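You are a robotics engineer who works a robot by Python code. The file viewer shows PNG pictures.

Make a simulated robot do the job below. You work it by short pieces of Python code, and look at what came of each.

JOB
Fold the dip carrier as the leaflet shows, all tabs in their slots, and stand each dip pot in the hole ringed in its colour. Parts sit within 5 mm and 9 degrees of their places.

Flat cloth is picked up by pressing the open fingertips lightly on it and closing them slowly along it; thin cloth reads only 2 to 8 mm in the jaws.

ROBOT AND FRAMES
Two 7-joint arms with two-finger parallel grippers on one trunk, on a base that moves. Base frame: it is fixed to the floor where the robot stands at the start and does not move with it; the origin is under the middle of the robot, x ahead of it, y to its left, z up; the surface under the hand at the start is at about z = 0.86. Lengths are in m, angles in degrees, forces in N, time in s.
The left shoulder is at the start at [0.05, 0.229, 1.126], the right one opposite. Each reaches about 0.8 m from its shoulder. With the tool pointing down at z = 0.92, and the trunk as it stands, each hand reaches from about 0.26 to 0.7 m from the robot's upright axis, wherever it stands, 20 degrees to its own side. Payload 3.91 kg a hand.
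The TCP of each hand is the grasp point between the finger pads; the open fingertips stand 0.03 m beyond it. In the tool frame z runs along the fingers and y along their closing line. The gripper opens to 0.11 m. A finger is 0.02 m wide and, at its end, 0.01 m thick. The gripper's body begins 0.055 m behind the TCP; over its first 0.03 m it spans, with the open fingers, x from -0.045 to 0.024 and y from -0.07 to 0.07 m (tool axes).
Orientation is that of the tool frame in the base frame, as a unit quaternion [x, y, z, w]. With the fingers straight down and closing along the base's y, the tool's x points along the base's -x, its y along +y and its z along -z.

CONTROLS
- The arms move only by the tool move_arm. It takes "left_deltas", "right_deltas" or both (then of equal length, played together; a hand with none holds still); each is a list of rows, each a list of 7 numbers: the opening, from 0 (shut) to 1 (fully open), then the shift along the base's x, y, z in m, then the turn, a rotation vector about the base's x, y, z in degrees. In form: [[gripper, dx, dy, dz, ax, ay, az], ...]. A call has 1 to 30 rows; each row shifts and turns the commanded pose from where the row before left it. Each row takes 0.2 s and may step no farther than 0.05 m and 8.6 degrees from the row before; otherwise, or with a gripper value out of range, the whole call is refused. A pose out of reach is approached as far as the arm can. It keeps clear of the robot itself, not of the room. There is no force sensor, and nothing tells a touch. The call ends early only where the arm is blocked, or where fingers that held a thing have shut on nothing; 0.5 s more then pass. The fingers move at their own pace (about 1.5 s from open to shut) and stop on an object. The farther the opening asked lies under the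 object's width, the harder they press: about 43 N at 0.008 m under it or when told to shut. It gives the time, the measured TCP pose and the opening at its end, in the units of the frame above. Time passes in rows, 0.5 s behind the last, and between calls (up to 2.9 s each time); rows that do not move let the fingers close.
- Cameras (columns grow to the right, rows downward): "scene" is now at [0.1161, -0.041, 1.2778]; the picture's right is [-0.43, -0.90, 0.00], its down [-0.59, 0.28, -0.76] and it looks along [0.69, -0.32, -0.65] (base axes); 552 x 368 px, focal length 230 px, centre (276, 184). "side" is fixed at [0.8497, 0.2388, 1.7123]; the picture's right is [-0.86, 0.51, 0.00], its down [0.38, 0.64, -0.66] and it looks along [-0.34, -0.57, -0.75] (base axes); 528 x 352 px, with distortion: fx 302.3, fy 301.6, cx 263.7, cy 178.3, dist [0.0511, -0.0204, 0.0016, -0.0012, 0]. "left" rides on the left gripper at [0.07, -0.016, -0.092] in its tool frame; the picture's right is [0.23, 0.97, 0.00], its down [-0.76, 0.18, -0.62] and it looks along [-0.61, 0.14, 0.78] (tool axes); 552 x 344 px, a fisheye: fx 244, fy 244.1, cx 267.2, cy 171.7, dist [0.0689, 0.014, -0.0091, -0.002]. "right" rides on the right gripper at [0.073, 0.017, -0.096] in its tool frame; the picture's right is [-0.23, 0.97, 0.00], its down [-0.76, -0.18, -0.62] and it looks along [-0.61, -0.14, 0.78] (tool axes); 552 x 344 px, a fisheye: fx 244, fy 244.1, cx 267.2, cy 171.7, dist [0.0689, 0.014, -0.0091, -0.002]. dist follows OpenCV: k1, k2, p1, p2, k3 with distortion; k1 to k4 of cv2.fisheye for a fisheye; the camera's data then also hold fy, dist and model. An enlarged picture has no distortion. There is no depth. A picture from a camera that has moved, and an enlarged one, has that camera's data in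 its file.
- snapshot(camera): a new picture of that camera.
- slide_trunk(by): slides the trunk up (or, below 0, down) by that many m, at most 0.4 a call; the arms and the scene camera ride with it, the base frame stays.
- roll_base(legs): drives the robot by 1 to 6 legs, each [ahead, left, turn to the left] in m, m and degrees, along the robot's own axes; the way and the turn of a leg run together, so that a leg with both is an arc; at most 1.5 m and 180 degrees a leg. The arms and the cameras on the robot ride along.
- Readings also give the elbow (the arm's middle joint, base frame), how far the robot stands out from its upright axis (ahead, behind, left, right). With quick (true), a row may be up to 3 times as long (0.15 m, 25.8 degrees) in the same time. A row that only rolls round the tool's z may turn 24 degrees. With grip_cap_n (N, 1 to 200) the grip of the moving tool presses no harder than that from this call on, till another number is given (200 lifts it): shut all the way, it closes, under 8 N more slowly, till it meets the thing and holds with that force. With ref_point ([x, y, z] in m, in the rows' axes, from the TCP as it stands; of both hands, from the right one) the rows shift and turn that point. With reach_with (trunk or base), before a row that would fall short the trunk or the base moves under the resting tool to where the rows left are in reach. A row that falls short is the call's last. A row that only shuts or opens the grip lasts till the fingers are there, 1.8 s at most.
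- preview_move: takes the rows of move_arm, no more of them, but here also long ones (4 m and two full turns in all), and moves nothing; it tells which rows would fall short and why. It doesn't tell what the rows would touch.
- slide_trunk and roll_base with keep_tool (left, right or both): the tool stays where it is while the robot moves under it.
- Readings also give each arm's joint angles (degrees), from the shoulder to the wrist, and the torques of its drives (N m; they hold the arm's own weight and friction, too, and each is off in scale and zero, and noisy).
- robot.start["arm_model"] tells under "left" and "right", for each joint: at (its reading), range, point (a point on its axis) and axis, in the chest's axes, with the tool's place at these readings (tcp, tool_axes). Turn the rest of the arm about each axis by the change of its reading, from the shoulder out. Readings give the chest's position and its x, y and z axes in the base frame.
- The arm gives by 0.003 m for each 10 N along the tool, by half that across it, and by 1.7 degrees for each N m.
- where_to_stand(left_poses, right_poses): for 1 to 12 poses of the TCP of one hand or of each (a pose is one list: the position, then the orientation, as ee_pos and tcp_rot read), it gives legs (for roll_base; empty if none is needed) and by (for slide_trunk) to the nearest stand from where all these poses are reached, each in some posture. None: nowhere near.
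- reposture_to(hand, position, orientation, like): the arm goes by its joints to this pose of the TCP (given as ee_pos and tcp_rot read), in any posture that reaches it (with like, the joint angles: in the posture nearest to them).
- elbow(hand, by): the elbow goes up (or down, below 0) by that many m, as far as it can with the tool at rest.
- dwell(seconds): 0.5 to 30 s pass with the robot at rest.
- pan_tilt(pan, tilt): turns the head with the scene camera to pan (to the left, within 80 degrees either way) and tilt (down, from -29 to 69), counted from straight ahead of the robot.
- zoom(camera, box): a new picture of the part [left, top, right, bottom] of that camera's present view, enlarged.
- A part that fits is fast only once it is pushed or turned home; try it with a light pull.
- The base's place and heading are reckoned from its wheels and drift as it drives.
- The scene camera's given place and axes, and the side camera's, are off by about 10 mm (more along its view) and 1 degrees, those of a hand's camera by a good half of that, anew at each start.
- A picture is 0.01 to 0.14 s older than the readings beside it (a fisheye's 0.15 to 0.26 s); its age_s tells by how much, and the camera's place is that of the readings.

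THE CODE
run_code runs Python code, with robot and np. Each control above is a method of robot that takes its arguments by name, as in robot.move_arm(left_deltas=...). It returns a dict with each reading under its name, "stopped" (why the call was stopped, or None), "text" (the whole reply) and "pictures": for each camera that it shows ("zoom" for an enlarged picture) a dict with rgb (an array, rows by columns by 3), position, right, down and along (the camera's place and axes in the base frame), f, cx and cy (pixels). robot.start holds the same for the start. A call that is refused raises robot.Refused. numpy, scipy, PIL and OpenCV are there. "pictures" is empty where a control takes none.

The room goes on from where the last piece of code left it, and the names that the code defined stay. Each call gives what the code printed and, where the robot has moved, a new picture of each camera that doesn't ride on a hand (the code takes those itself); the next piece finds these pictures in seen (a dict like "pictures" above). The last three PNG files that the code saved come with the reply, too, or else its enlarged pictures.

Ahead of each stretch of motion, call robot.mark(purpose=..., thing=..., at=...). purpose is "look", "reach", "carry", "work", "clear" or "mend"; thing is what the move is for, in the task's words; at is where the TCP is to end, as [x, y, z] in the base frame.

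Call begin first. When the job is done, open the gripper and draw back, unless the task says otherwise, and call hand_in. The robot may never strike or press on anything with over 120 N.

Request:
begin()

```text
The code runs in /workdir/runs/start0.
time: 0.0
left_ee_pos: [0.416, 0.0123, 1.1118]
left_tcp_rot: [0.001, 1.0, -0.001, 0.0]
left_grip_width: 0.1103
left_joint angles: [105.9, 14.9, -77.6, 89.7, -74.1, 106.0, -101.2]
left_joint torques: [13.38, 0.25, 6.31, -2.46, 0.08, 0.14, 0.17]
left_elbow: [0.3427, 0.2874, 1.2135]
right_ee_pos: [0.3197, -0.3588, 1.1462]
right_tcp_rot: [-0.001, 1.0, -0.001, 0.0]
right_grip_width: 0.1098
right_joint angles: [-3.6, 112.3, 32.1, 114.0, -57.3, 104.2, -144.6]
right_joint torques: [4.43, 8.59, 5.06, -3.39, 0.07, 0.09, -0.05]
right_elbow: [0.0723, -0.5142, 1.2513]
trunk travel left (down, up): [-0.346, 0.157]
robot x, y, heading: [0.0016, -0.0018, 0.0]
stands out: [0.461, 0.295, 0.351, 0.584]
chest position: [-0.0007, -0.0003, 1.1266]
chest axes: [[1.0, 0.0, 0.0], [0.0, 1.0, 0.0], [0.0, 0.0, 1.0]]
head pan, tilt: [-25.3, 40.7]
at 0 s; pictures: scene, side
```

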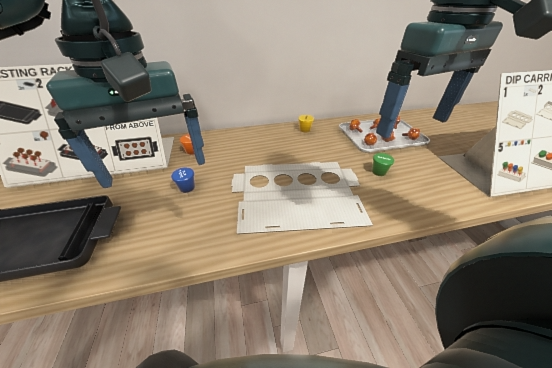

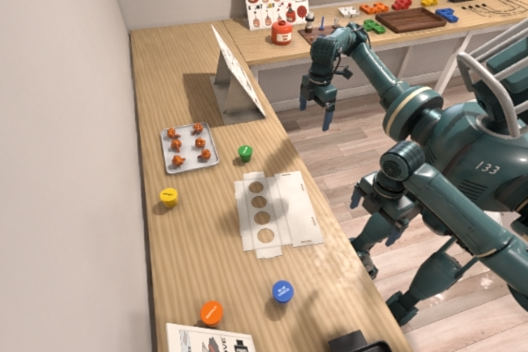

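```python
from PIL import Image
import cv2
def save(p,name,scale=1):
    im=Image.fromarray(p['rgb'] if isinstance(p,dict) else p)
    if scale!=1: im=im.resize((int(im.width*scale),int(im.height*scale)),Image.LANCZOS)
    im.save(name)
print(robot.start.keys())
z=robot.zoom(camera='scene',box=[220,140,390,250]); print(z['text']); save(z['pictures']['zoom'],'a.png'); Z0=z['pictures']['zoom']
print({k:v for k,v in Z0.items() if k!='rgb'}, Z0['rgb'].shape)
z=robot.zoom(camera='side',box=[210,155,360,275]); save(z['pictures']['zoom'],'b.png'); Z1=z['pictures']['zoom']
print(robot.start['arm_model'])
```

```text
dict_keys(['stopped', 'text', 'time', 'left_ee_pos', 'left_tcp_rot', 'left_grip_width', 'left_joint angles', 'left_joint torques', 'left_elbow', 'right_ee_pos', 'right_tcp_rot', 'right_grip_width', 'right_joint angles', 'right_joint torques', 'right_elbow', 'trunk travel left (down, up)', 'robot x, y, heading', 'stands out', 'chest position', 'chest axes', 'head pan, tilt', 'pictures', 'arm_model'])
3.25 times; it has an f, cx and cy of its own
{'position': array([ 0.1161, -0.041 ,  1.2778]), 'right': array([-0.4273, -0.9041,  0.    ]), 'down': array([-0.5896,  0.2787, -0.7581]), 'along': array([ 0.6854, -0.3239, -0.6522]), 'f': 746.4, 'cx': 181.8, 'cy': 148.3, 'age_s': 0.017} (368, 552, 3)
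{'left': {'at': [105.88, 14.87, -77.59, 89.75, -74.09, 106.04, -101.19], 'range': [[-66.0, 170.0], [-23.0, 147.0], [-147.0, 147.0], [2.0, 144.0], [-164.0, 164.0], [-115.0, 115.0], [-172.0, 172.0]], 'point': [[0.05, 0.1646, 0.0], [0.05, 0.229, 0.0], [0.1365, 0.2529, 0.0246], [0.3418, 0.2897, 0.0875], [0.3783, 0.2044, 0.1193], [0.4163, 0.0121, 0.1757], [0.4163, 0.0121, 0.1207]], 'axis': [[0.0, -1.0, 0.0], [-0.2737, 0.0, 0.9618], [-0.9296, -0.2566, -0.2645], [0.3203, -0.2077, -0.9242], [-0.1863, 0.9428, -0.2765], [0.981, 0.1939, -0.0001], [0.0001, 0.0003, 1.0]], 'slides': [False, False, False, False, False, False, False], 'tcp': [0.4163, 0.012, -0.0143], 'tool_axes': [[-1.0, 0.0002, 0.0001], [0.0002, 1.0, -0.0003], [-0.0001, -0.0003, -1.0]]}, 'right': {'at': [-3.63, 112.33, 32.12, 114.05, -57.3, 104.23, -144.59], 'range': [[-66.0, 170.0], [-23.0, 147.0], [-147.0, 147.0], [2.0, 144.0], [-164.0, 164.0], [-115.0, 115.0], [-172.0, 172.0]], 'point': [[0.05, -0.1646, 0.0], [0.05, -0.229, 0.0], [0.0522, -0.315, 0.0353], [0.075, -0.5117, 0.1263], [0.1584, -0.4731, 0.1603], [0.3197, -0.3586, 0.2102], [0.3197, -0.3586, 0.1552]], 'axis': [[0.0, -1.0, 0.0], [-0.998, 0.0, 0.0632], [0.024, -0.925, 0.3791], [-0.4811, 0.3217, 0.8155], [0.7905, 0.5614, 0.2448], [-0.5789, 0.8154, -0.0007], [-0.0004, -0.0011, -1.0]], 'slides': [False, False, False, False, False, False, False], 'tcp': [0.3196, -0.3588, 0.0202], 'tool_axes': [[-1.0, 0.0006, 0.0004], [0.0006, 1.0, -0.0011], [-0.0004, -0.0011, -1.0]]}}
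at 0 s; pictures: a.png, b.png
```

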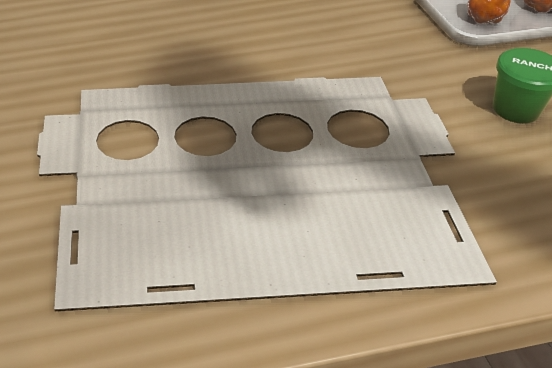

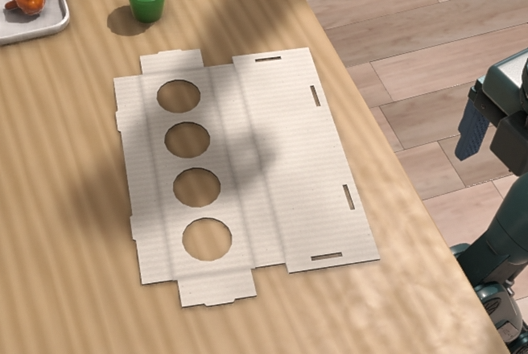

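```python
robot.mark(purpose='look',thing='leaflet',at=[0.3197,-0.3588,1.1462])
r=robot.pan_tilt(pan=-62,tilt=30); print(r['text'])
s=robot.snapshot(camera='scene'); save(s['pictures']['scene'],'a.png')
```

```text
time: 1.4
left_ee_pos: [0.416, 0.0123, 1.1118]
left_tcp_rot: [0.001, 1.0, -0.001, 0.0]
left_grip_width: 0.1103
left_joint angles: [105.9, 14.9, -77.6, 89.7, -74.1, 106.0, -101.2]
left_joint torques: [13.19, 0.18, 6.27, -2.44, 0.1, 0.12, 0.15]
left_elbow: [0.3427, 0.2874, 1.2135]
right_ee_pos: [0.3197, -0.3588, 1.1462]
right_tcp_rot: [-0.001, 1.0, -0.001, 0.0]
right_grip_width: 0.1098
right_joint angles: [-3.6, 112.3, 32.1, 114.0, -57.3, 104.2, -144.6]
right_joint torques: [4.45, 8.82, 5.19, -3.4, 0.1, 0.12, -0.06]
right_elbow: [0.0723, -0.5142, 1.2513]
trunk travel left (down, up): [-0.346, 0.157]
robot x, y, heading: [0.0016, -0.0018, 0.0]
stands out: [0.461, 0.295, 0.351, 0.584]
chest position: [-0.0007, -0.0003, 1.1266]
chest axes: [[1.0, 0.0, 0.0], [0.0, 1.0, 0.0], [0.0, 0.0, 1.0]]
head pan, tilt: [-62.0, 30.0]
at 1 s; pictures: scene, side, a.png
```

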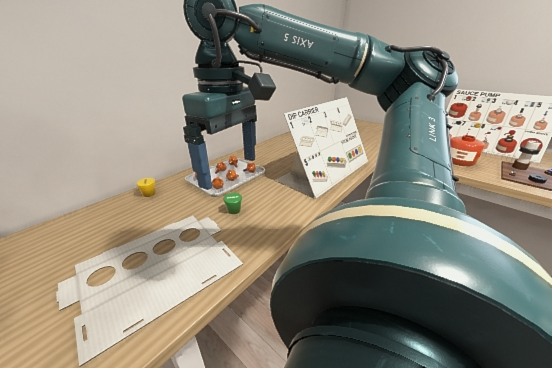

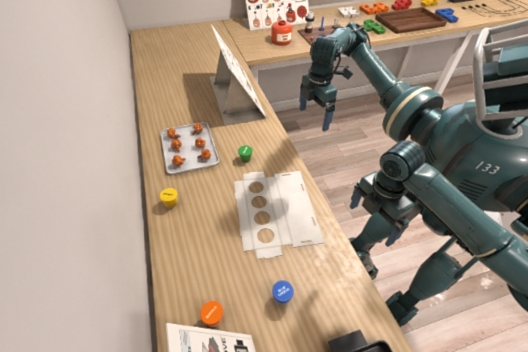

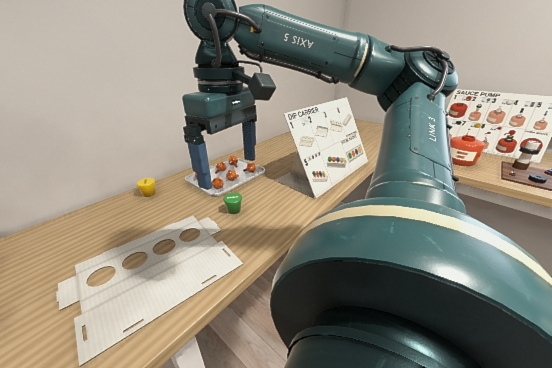

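```python
z=robot.zoom(camera='scene',box=[280,92,372,153]); save(z['pictures']['zoom'],'a.png',2); L0=z['pictures']['zoom']
z=robot.zoom(camera='scene',box=[285,138,377,199]); save(z['pictures']['zoom'],'b.png',2); L1=z['pictures']['zoom']
s=robot.snapshot(camera='right'); save(s['pictures']['right'],'c.png',2)
```

```text
at 1 s; pictures: a.png, b.png, c.png
```

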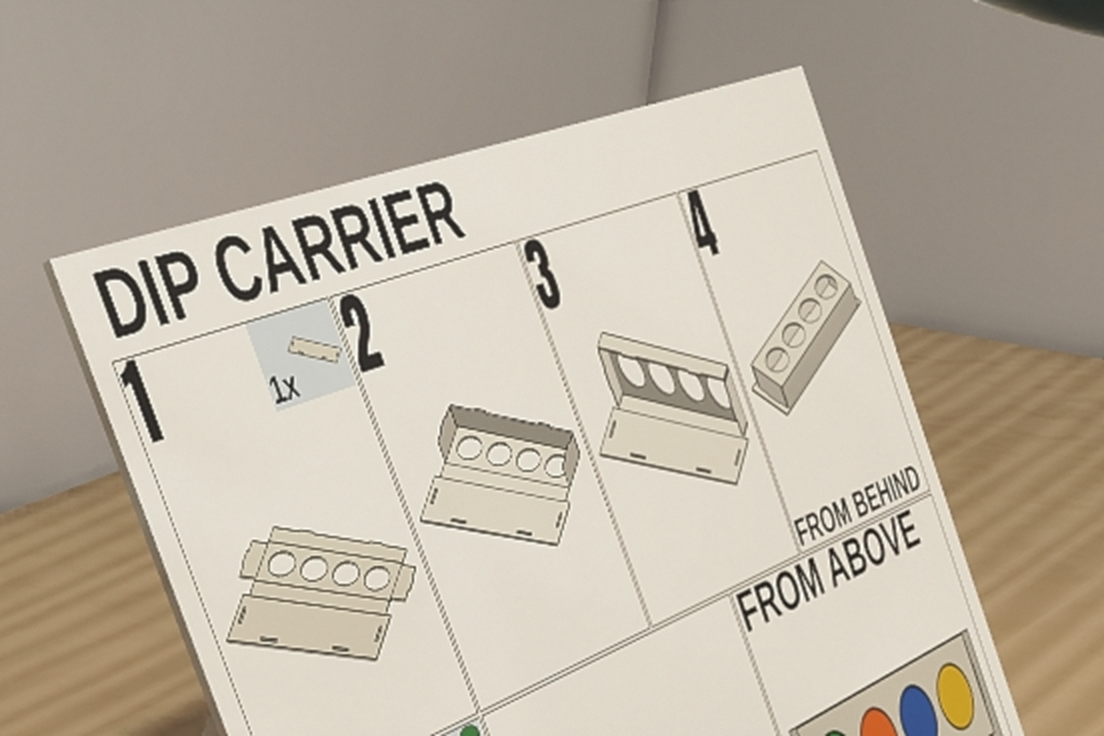

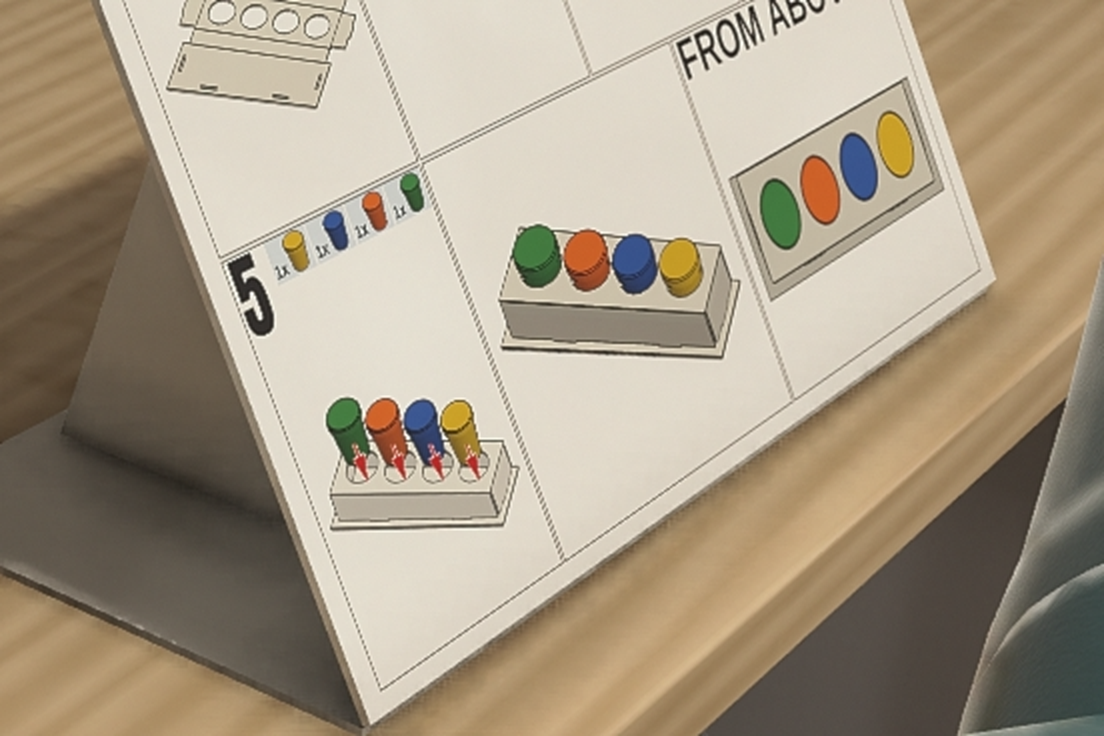

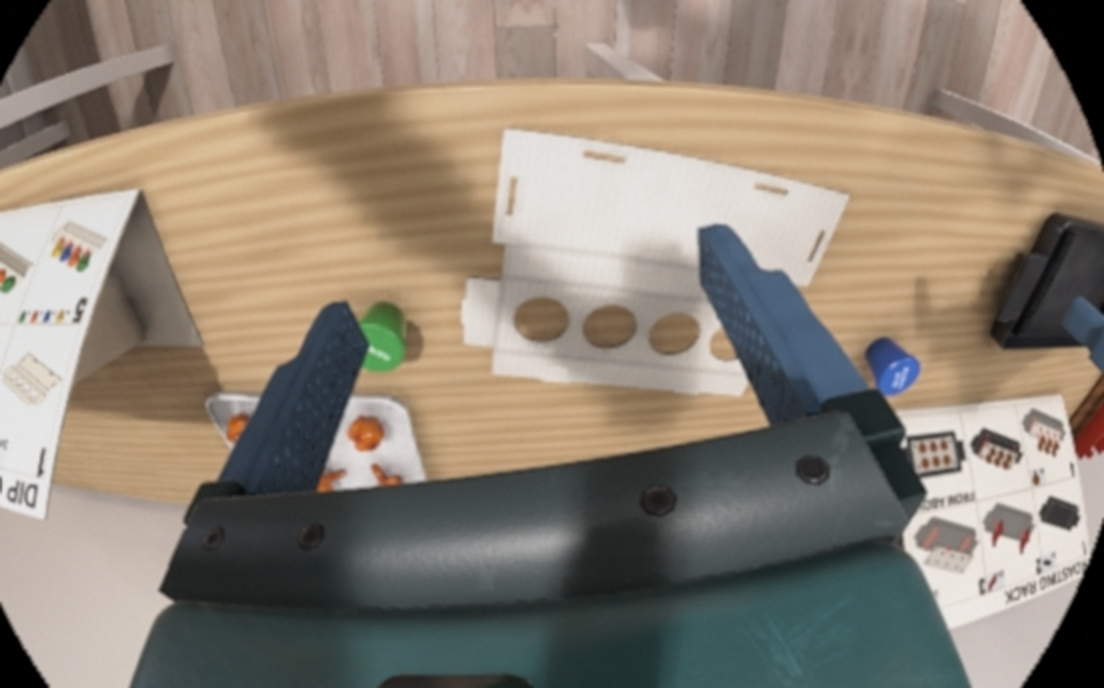

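```python
z=robot.zoom(camera='scene',box=[312,110,354,140]); save(z['pictures']['zoom'],'a.png',2); print(z['text'])
s=robot.snapshot(camera='left'); save(s['pictures']['left'],'b.png',2); SL0=s['pictures']['left']
print({k:v for k,v in SL0.items() if k!='rgb'})
z=robot.zoom(camera='right',box=[220,50,440,210]); save(z['pictures']['zoom'],'c.png',2); print(z['text']); ZR0=z['pictures']['zoom']
print({k:v for k,v in ZR0.items() if k!='rgb'})
```

```text
12.27 times; it has an f, cx and cy of its own
{'position': array([ 0.3454, -0.0034,  1.2036]), 'right': array([-0.2273,  0.9738, -0.0017]), 'down': array([0.7608, 0.1786, 0.6239]), 'along': array([ 0.6079,  0.1405, -0.7815]), 'f': 244.0, 'cx': 267.2, 'cy': 171.7, 'fy': 244.1, 'dist': array([ 0.0689,  0.014 , -0.0091, -0.002 ]), 'model': 'fisheye', 'age_s': 0.193}
2.07 times; it has an f, cx and cy of its own
{'position': array([ 0.2467, -0.3411,  1.2415]), 'right': array([ 0.2278,  0.9737, -0.0017]), 'down': array([ 0.7618, -0.1772,  0.6232]), 'along': array([ 0.6065, -0.1432, -0.7821]), 'f': 504.8, 'cx': 105.3, 'cy': 387.1, 'age_s': 0.168}
at 1 s; pictures: a.png, b.png, c.png
```

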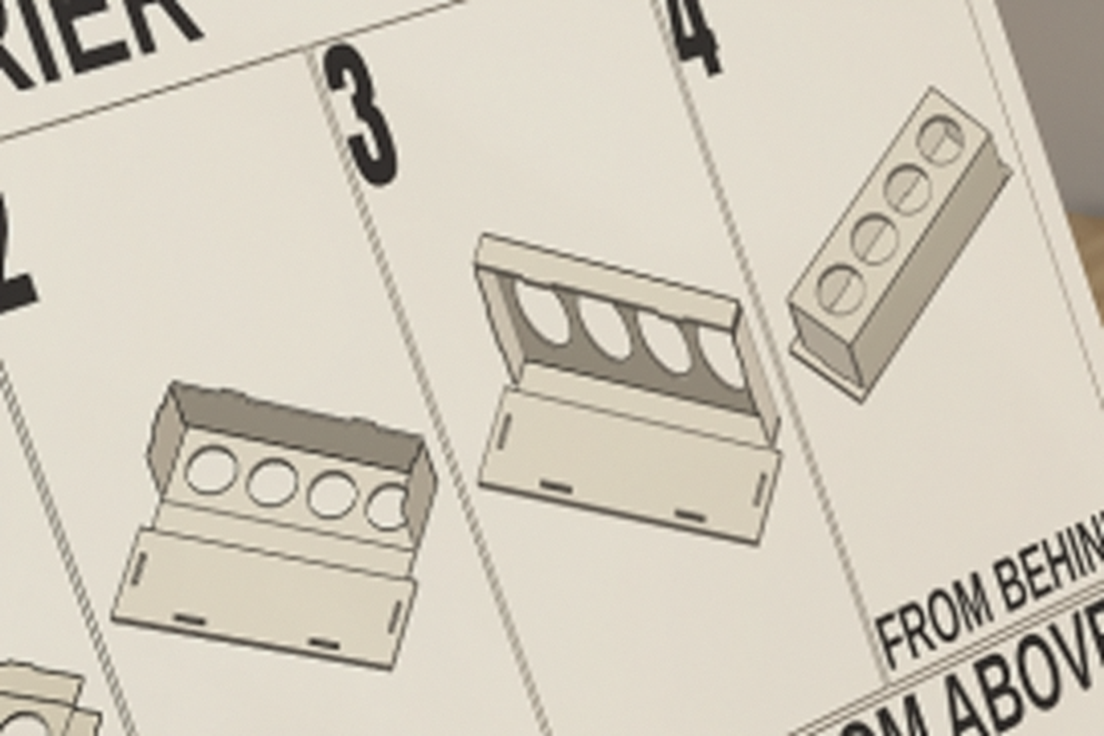

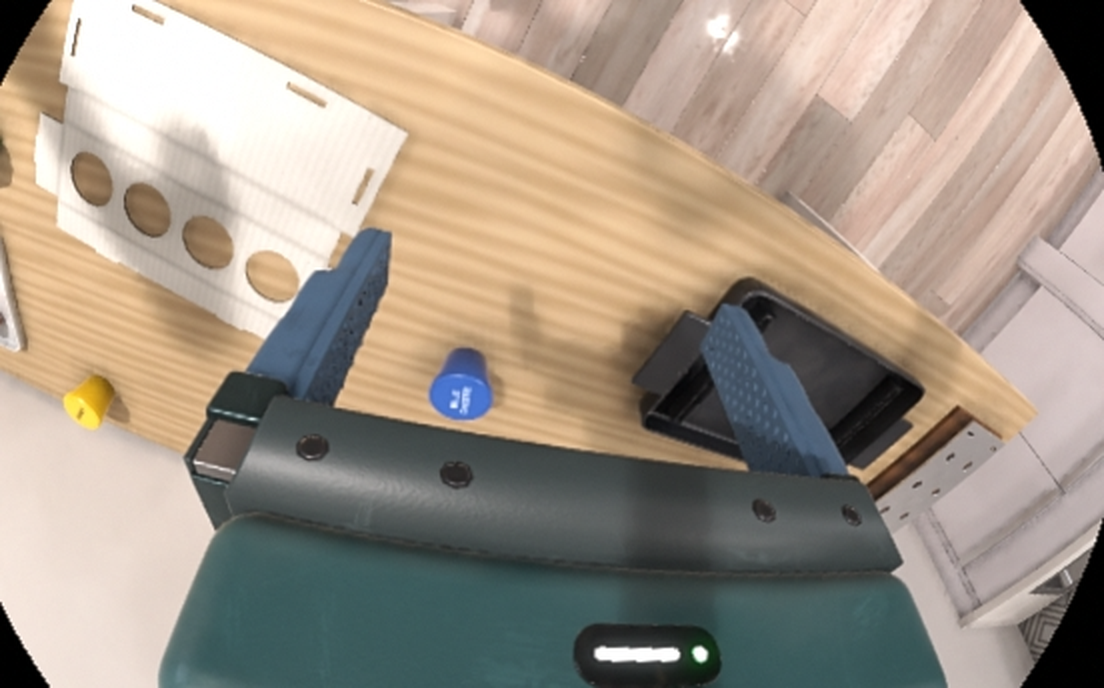

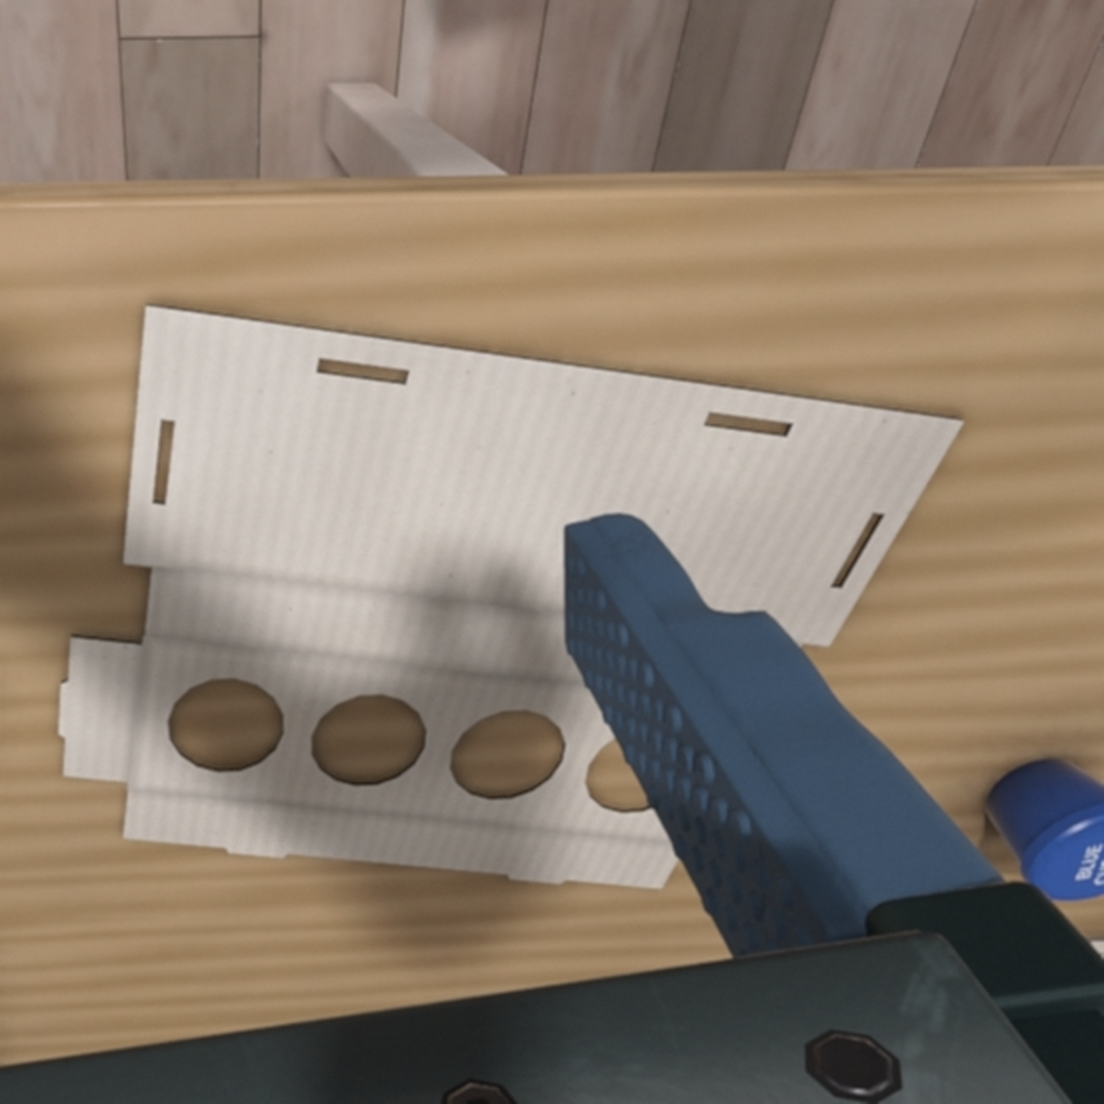

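```python
ZS_b=robot.zoom(camera='scene',box=[40,205,250,368])['pictures']['zoom']
robot.mark(purpose='look',thing='dip carrier',at=[0.3197,-0.3588,1.1462])
r=robot.pan_tilt(pan=-28,tilt=45)
ZS=robot.zoom(camera='scene',box=[205,125,375,238])['pictures']['zoom']; save(ZS,'a.png',2)
ZL0=robot.zoom(camera='left',box=[0,0,220,190])['pictures']['zoom']; save(ZL0,'b.png',2)
ZD=robot.zoom(camera='side',box=[215,165,350,265])['pictures']['zoom']; save(ZD,'c.png',2)
for Z in (ZS,ZL0,ZD): print({k:v for k,v in Z.items() if k!='rgb'},Z['rgb'].shape)
```

```text
{'position': array([ 0.1105, -0.0434,  1.2708]), 'right': array([-0.4713, -0.882 ,  0.    ]), 'down': array([-0.623 ,  0.3329, -0.7078]), 'along': array([ 0.6243, -0.3336, -0.7064]), 'f': 746.4, 'cx': 230.5, 'cy': 192.1, 'age_s': 0.025} (368, 552, 3)
{'position': array([ 0.3454, -0.0034,  1.2036]), 'right': array([-0.2272,  0.9738, -0.0017]), 'down': array([0.7608, 0.1786, 0.6239]), 'along': array([ 0.6079,  0.1405, -0.7815]), 'f': 244.6, 'cx': 524.5, 'cy': 524.5, 'age_s': 0.198} (552, 552, 3)
{'position': array([0.8497, 0.2388, 1.7123]), 'right': array([-0.8607,  0.5092,  0.    ]), 'down': array([ 0.3812,  0.6444, -0.6629]), 'along': array([-0.3375, -0.5705, -0.7487]), 'f': 1073.5, 'cx': 197.5, 'cy': 47.1, 'age_s': 0.09} (354, 528, 3)
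at 3 s; pictures: scene, side, a.png, b.png, c.png
```

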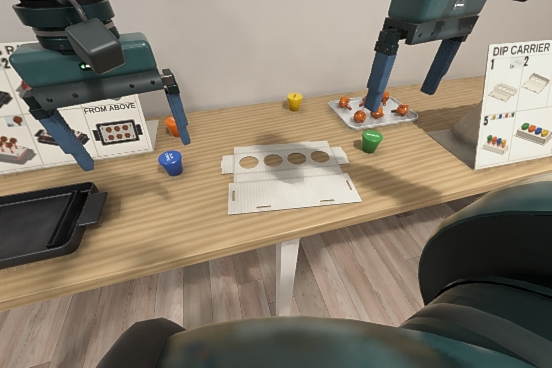

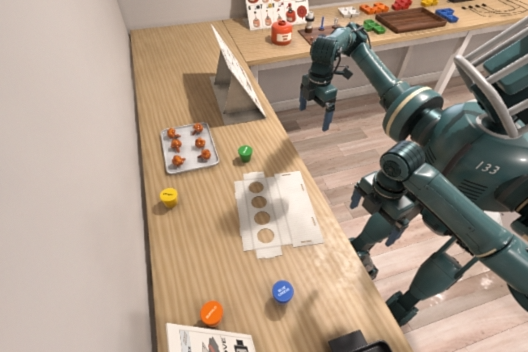

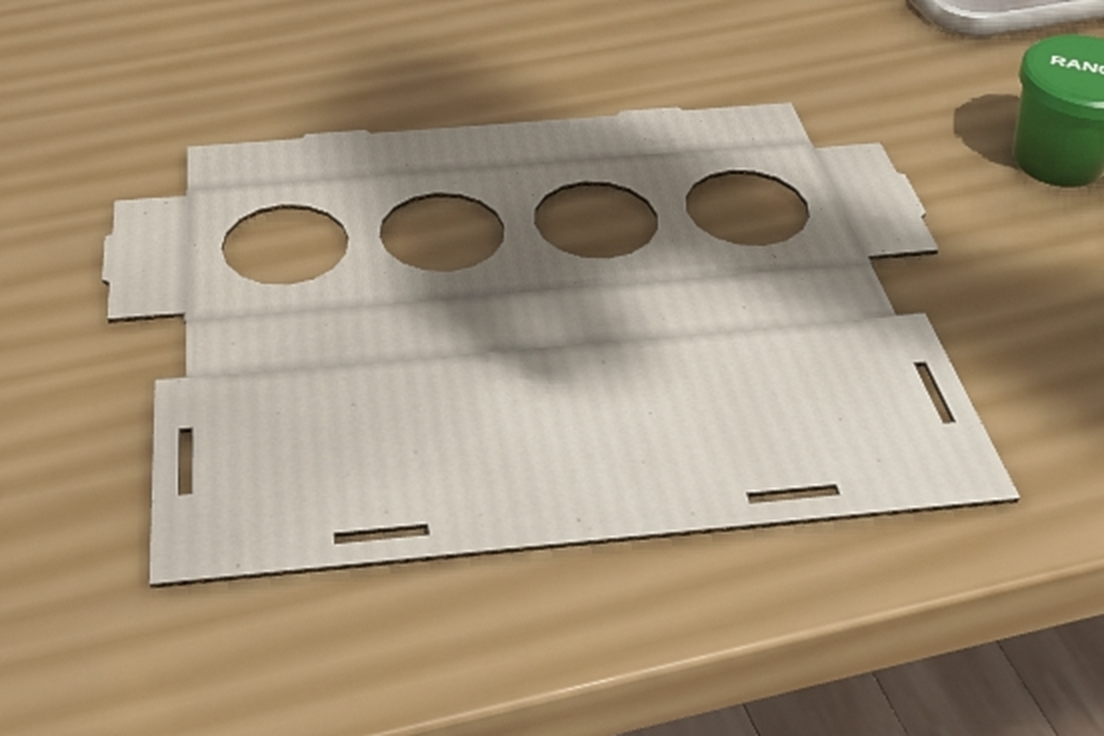

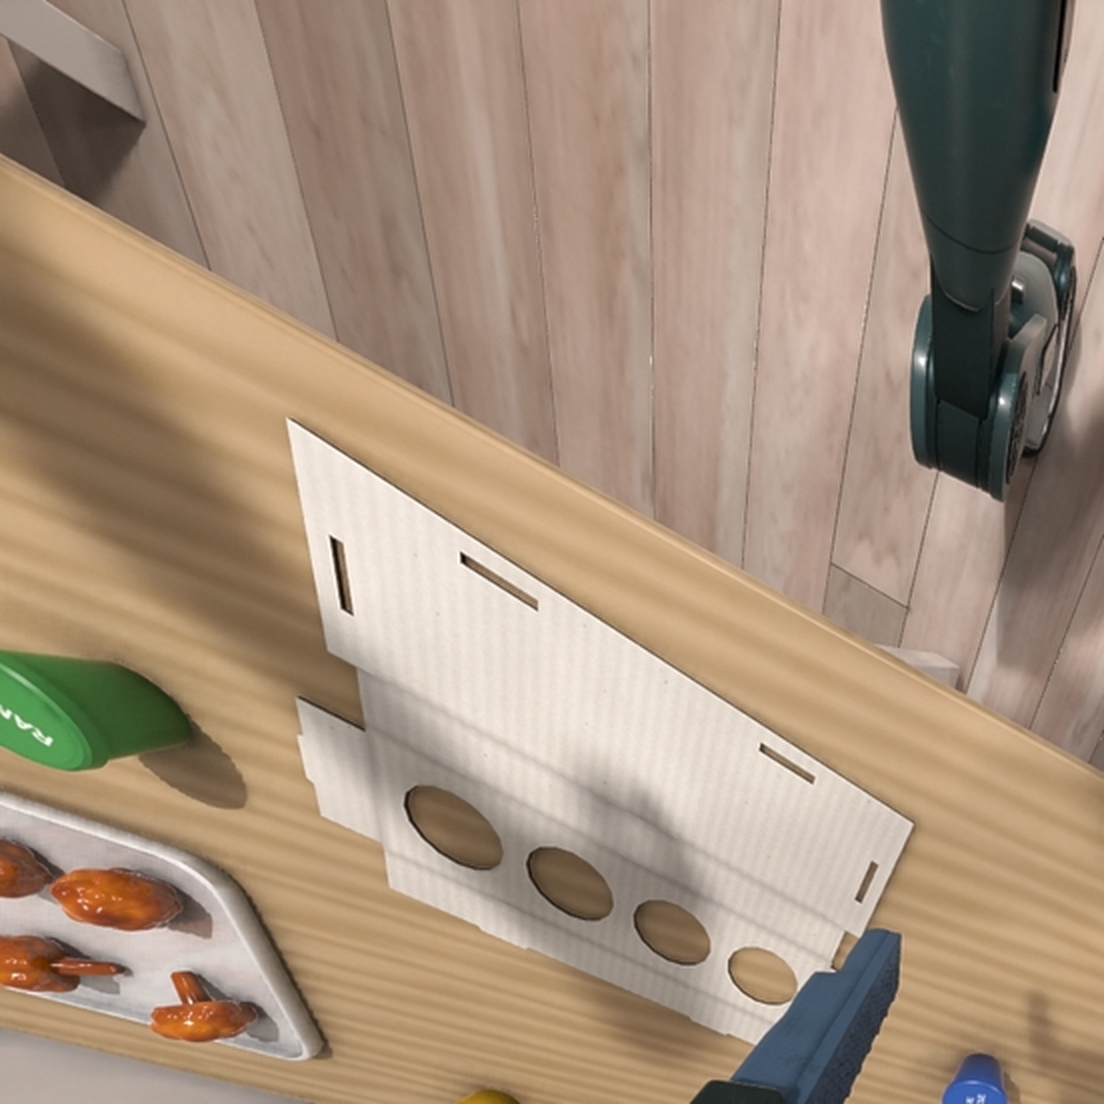

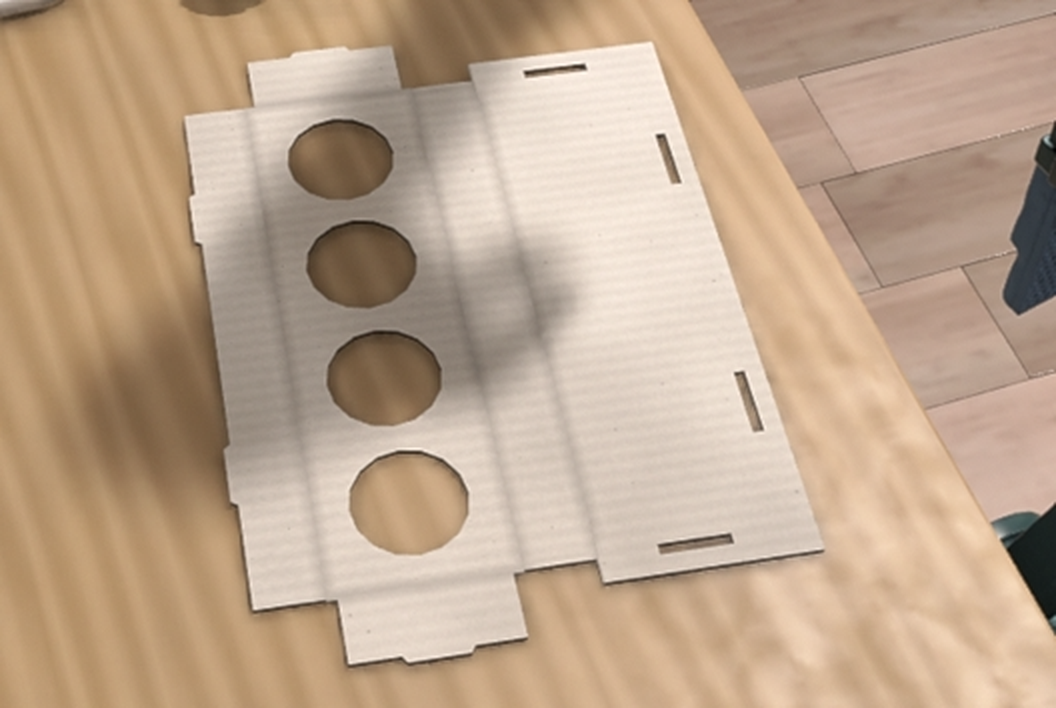

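```python
from scipy.spatial.transform import Rotation as Rot
from scipy.optimize import least_squares
def camR(c): return np.stack([c['right'],c['down'],c['along']],1)
def ray(c,uv,s=1):
    u=(uv[0]+0.5)/s-0.5; v=(uv[1]+0.5)/s-0.5
    u=uv[0]/s; v=uv[1]/s
    d=camR(c)@np.array([(u-c['cx'])/c['f'],(v-c['cy'])/c.get('fy',c['f']),1.]); return d/np.linalg.norm(d)
def onz(c,uv,z,s=1):
    d=ray(c,uv,s); p=np.array(c['position']); return p+d*(z-p[2])/d[2]
obs={
'scene':(ZS,dict(BNL=(150,583),BNR=(1019,496),BFL=(155,380),BFR=(925,314),WFL=(188,147),WFR=(791,103),LN=(108,318),LF=(115,200),RN=(938,250),RF=(880,143))),
'side':(ZD,dict(BNL=(823,548),BNR=(653,42),BFL=(603,581),BFR=(470,65),WFL=(252,609),WFR=(184,116),LN=(527,636),LF=(348,663),RN=(391,46),RF=(248,62))),
'left':(ZL0,dict(BNR=(287,419),BNL=(913,825),BFR=(327,650),WFR=(389,887),RN=(297,698),RF=(320,814))),
'right':(ZR0,dict(BNR=(147,307),BNL=(963,421),BFR=(124,563),BFL=(829,645),WFR=(124,837),WFL=(662,887),RN=(71,636),RF=(63,775)))}
np.set_printoptions(precision=4,suppress=True,linewidth=160)
names=list(obs['scene'][1])
for n in names:
    print(n,[ (k,onz(c,o[n],0.862,2)[:2]) for k,(c,o) in obs.items() if n in o])
def tri(rs):
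    A=np.zeros((3,3));b=np.zeros(3)
    for p,d in rs:
        M=np.eye(3)-np.outer(d,d);A+=M;b+=M@p
    return np.linalg.solve(A,b)
for n in names: print(n,tri([(c['position'],ray(c,o[n],2)) for k,(c,o) in obs.items() if n in o]))
```

```text
BNL [('scene', array([ 0.437 , -0.0973])), ('side', array([ 0.4398, -0.0796])), ('left', array([ 0.4487, -0.0713])), ('right', array([ 0.4399, -0.0969]))]
BNR [('scene', array([ 0.3266, -0.387 ])), ('side', array([ 0.3272, -0.3705])), ('left', array([ 0.3415, -0.3502])), ('right', array([ 0.3317, -0.3845]))]
BFL [('scene', array([ 0.5299, -0.1326])), ('side', array([ 0.5334, -0.1159])), ('right', array([ 0.5319, -0.1318]))]
BFR [('scene', array([ 0.4185, -0.422 ])), ('side', array([ 0.4212, -0.4066])), ('left', array([ 0.431, -0.386])), ('right', array([ 0.4246, -0.42  ]))]
WFL [('scene', array([ 0.6677, -0.1984])), ('side', array([ 0.6729, -0.1827])), ('right', array([ 0.6689, -0.1962]))]
WFR [('scene', array([ 0.5652, -0.4652])), ('side', array([ 0.5694, -0.4523])), ('left', array([ 0.575 , -0.4305])), ('right', array([ 0.5706, -0.4625]))]
LN [('scene', array([ 0.5728, -0.1281])), ('side', array([ 0.5766, -0.1108]))]
LF [('scene', array([ 0.6457, -0.1558])), ('side', array([ 0.6495, -0.1392]))]
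RN [('scene', array([ 0.4474, -0.4538])), ('side', array([ 0.4506, -0.4401])), ('left', array([ 0.4599, -0.4169])), ('right', array([ 0.4527, -0.4521]))]
RF [('scene', array([ 0.5197, -0.4818])), ('side', array([ 0.5225, -0.4691])), ('left', array([ 0.5294, -0.4456])), ('right', array([ 0.5254, -0.4799]))]
BNL [ 0.444  -0.0858  0.854 ]
BNR [ 0.3315 -0.3808  0.8515]
BFL [ 0.5332 -0.1273  0.8567]
BFR [ 0.4255 -0.4166  0.8526]
WFL [ 0.6722 -0.1937  0.8567]
WFR [ 0.5741 -0.4599  0.8544]
LN [ 0.575  -0.1214  0.8565]
LF [ 0.6483 -0.1497  0.8566]
RN [ 0.4551 -0.4494  0.8526]
RF [ 0.5274 -0.4769  0.8544]
at 3 s; pictures: none, as the robot has not moved
```

```python
F1=robot.zoom(camera='scene',box=[350,20,480,125])['pictures']['zoom']; save(F1,'a.png',2)
F2=robot.zoom(camera='scene',box=[30,70,210,190])['pictures']['zoom']; save(F2,'b.png',2)
F3=robot.zoom(camera='side',box=[270,60,390,140])['pictures']['zoom']; save(F3,'c.png',2)
st=r
def tool(st,h): return np.array(st[h+'_ee_pos']),Rot.from_quat(st[h+'_tcp_rot']).as_matrix()
def proj(c,P,s=1):
    q=(np.atleast_2d(P)-c['position'])@camR(c)
    return np.stack([q[:,0]/q[:,2]*c['f']+c['cx'],q[:,1]/q[:,2]*c.get('fy',c['f'])+c['cy']],1)*s
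for F,h in ((F1,'right'),(F2,'left'),(F3,'right')):
    p,R=tool(st,h)
    print(proj(F,[p+R@np.array([0,y,0.03]) for y in (-0.06,0.06)],2))
```

```text
[[603.8939 504.8924]
 [206.0916 625.1544]]
[[902.0527 447.9173]
 [295.0571 610.1762]]
[[268.8073 428.0269]
 [468.7992 605.2856]]
at 3 s; pictures: a.png, b.png, c.png
```

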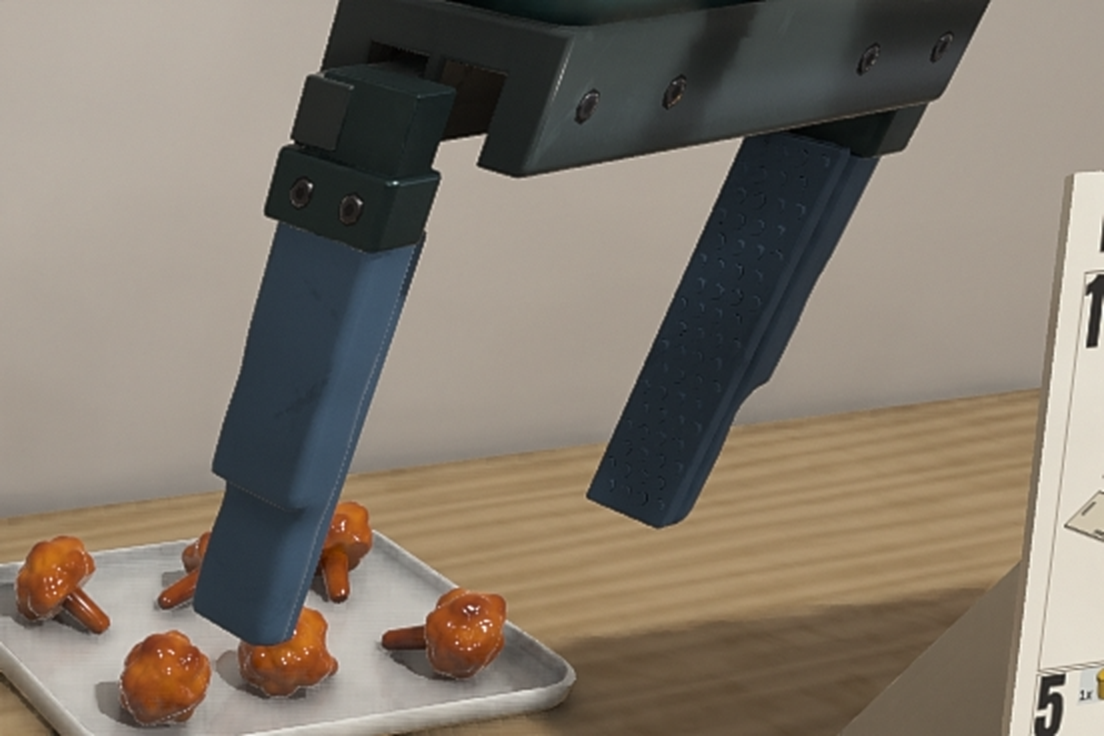

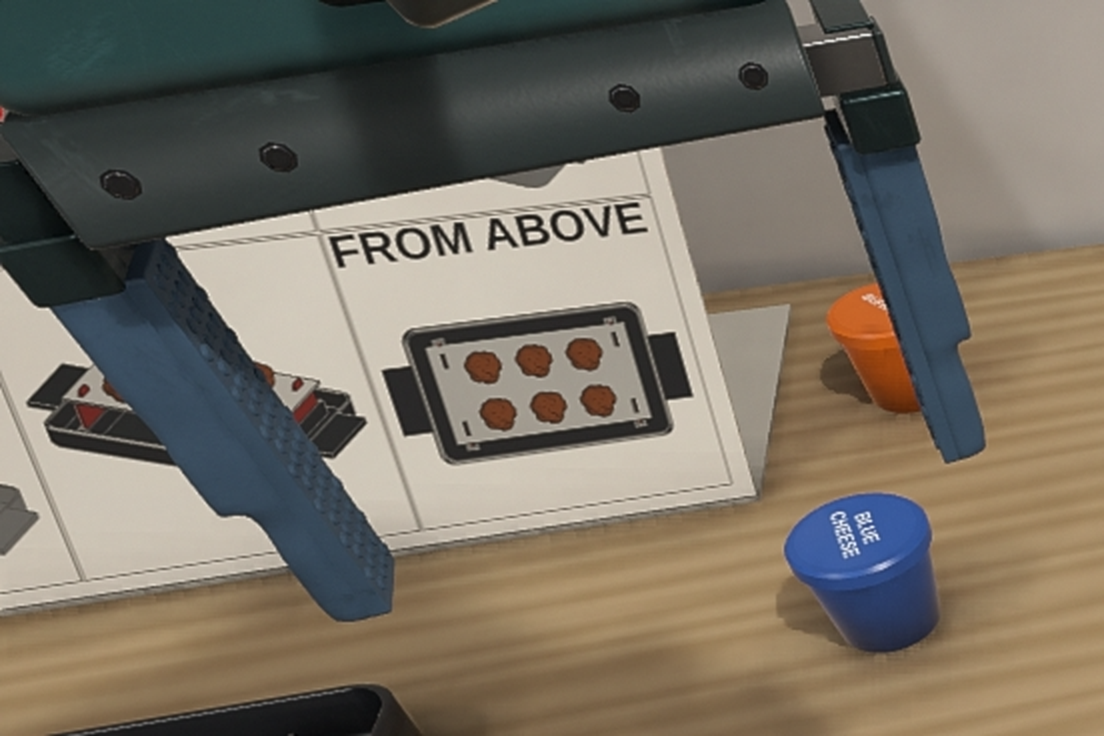

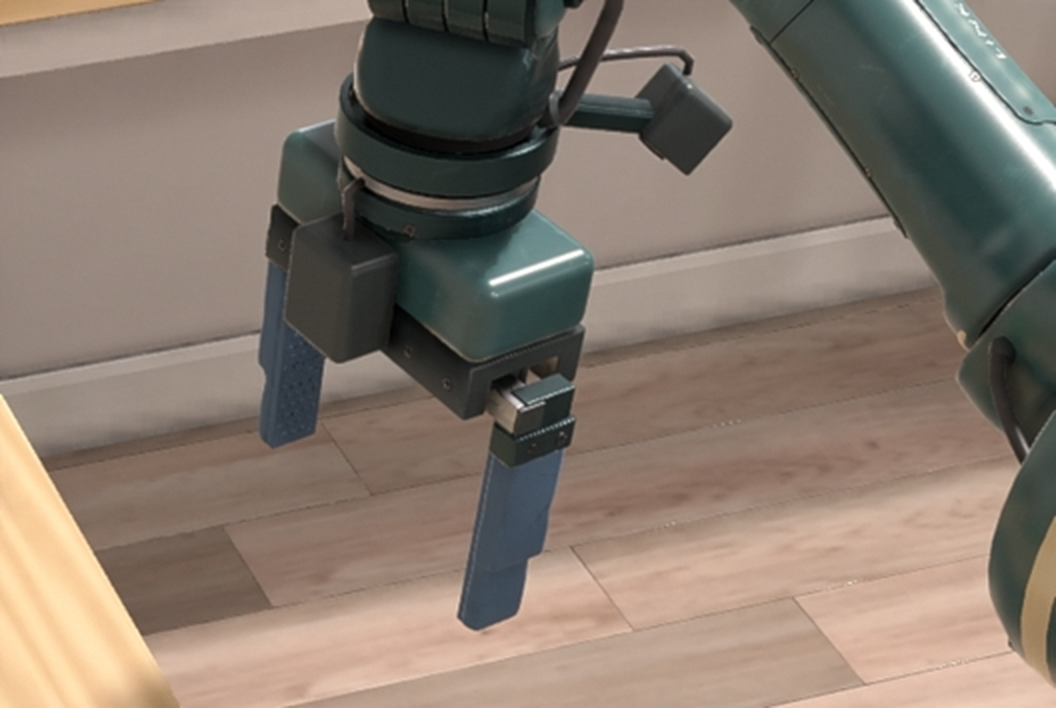

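```python
S=robot.snapshot(camera='scene')['pictures']['scene']
for n,uv,z in [('yellow',(295,97),0.905),('green',(373,134),0.905),('blue',(170,158),0.905),('orange',(175,121),0.905),('edge1',(0,303),0.856),('edge2',(440,197),0.856),('leg',(289,243),0.83),('wall',(270,101),0.856)]:
    print(n,onz(S,uv,z))
HR=robot.zoom(camera='right',box=[100,80,440,260])['pictures']['zoom']; save(HR,'a.png',2)
HL=robot.zoom(camera='left',box=[100,80,440,260])['pictures']['zoom']; save(HL,'b.png',2)
F4=robot.zoom(camera='side',box=[330,170,528,352])['pictures']['zoom']; save(F4,'c.png',2)
for F,h in ((HR,'right'),(HL,'left'),(F4,'left')):
    p,R=tool(st,h)
    print(proj(F,[p+R@np.array([x,y,0.03]) for y in (-0.055,0.055) for x in (0.01,-0.01)],2))
```

```text
yellow [ 0.7954 -0.4875  0.905 ]
green [ 0.4819 -0.5586  0.905 ]
blue [ 0.6432 -0.0227  0.905 ]
orange [ 0.8258 -0.0701  0.905 ]
edge1 [0.446  0.3037 0.856 ]
edge2 [ 0.251 -0.568  0.856]
leg [ 0.3278 -0.1913  0.83  ]
wall [ 0.9031 -0.4397  0.856 ]
[[286.1395 480.6557]
 [324.6471 549.9243]
 [796.1662 371.5304]
 [795.6598 457.6623]]
[[268.6422 364.4641]
 [270.5685 453.9751]
 [796.5872 477.3789]
 [756.7257 548.8492]]
[[376.1293 135.8098]
 [352.7737 148.3882]
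 [500.3631 262.6416]
 [476.127  277.5222]]
at 3 s; pictures: a.png, b.png, c.png
```

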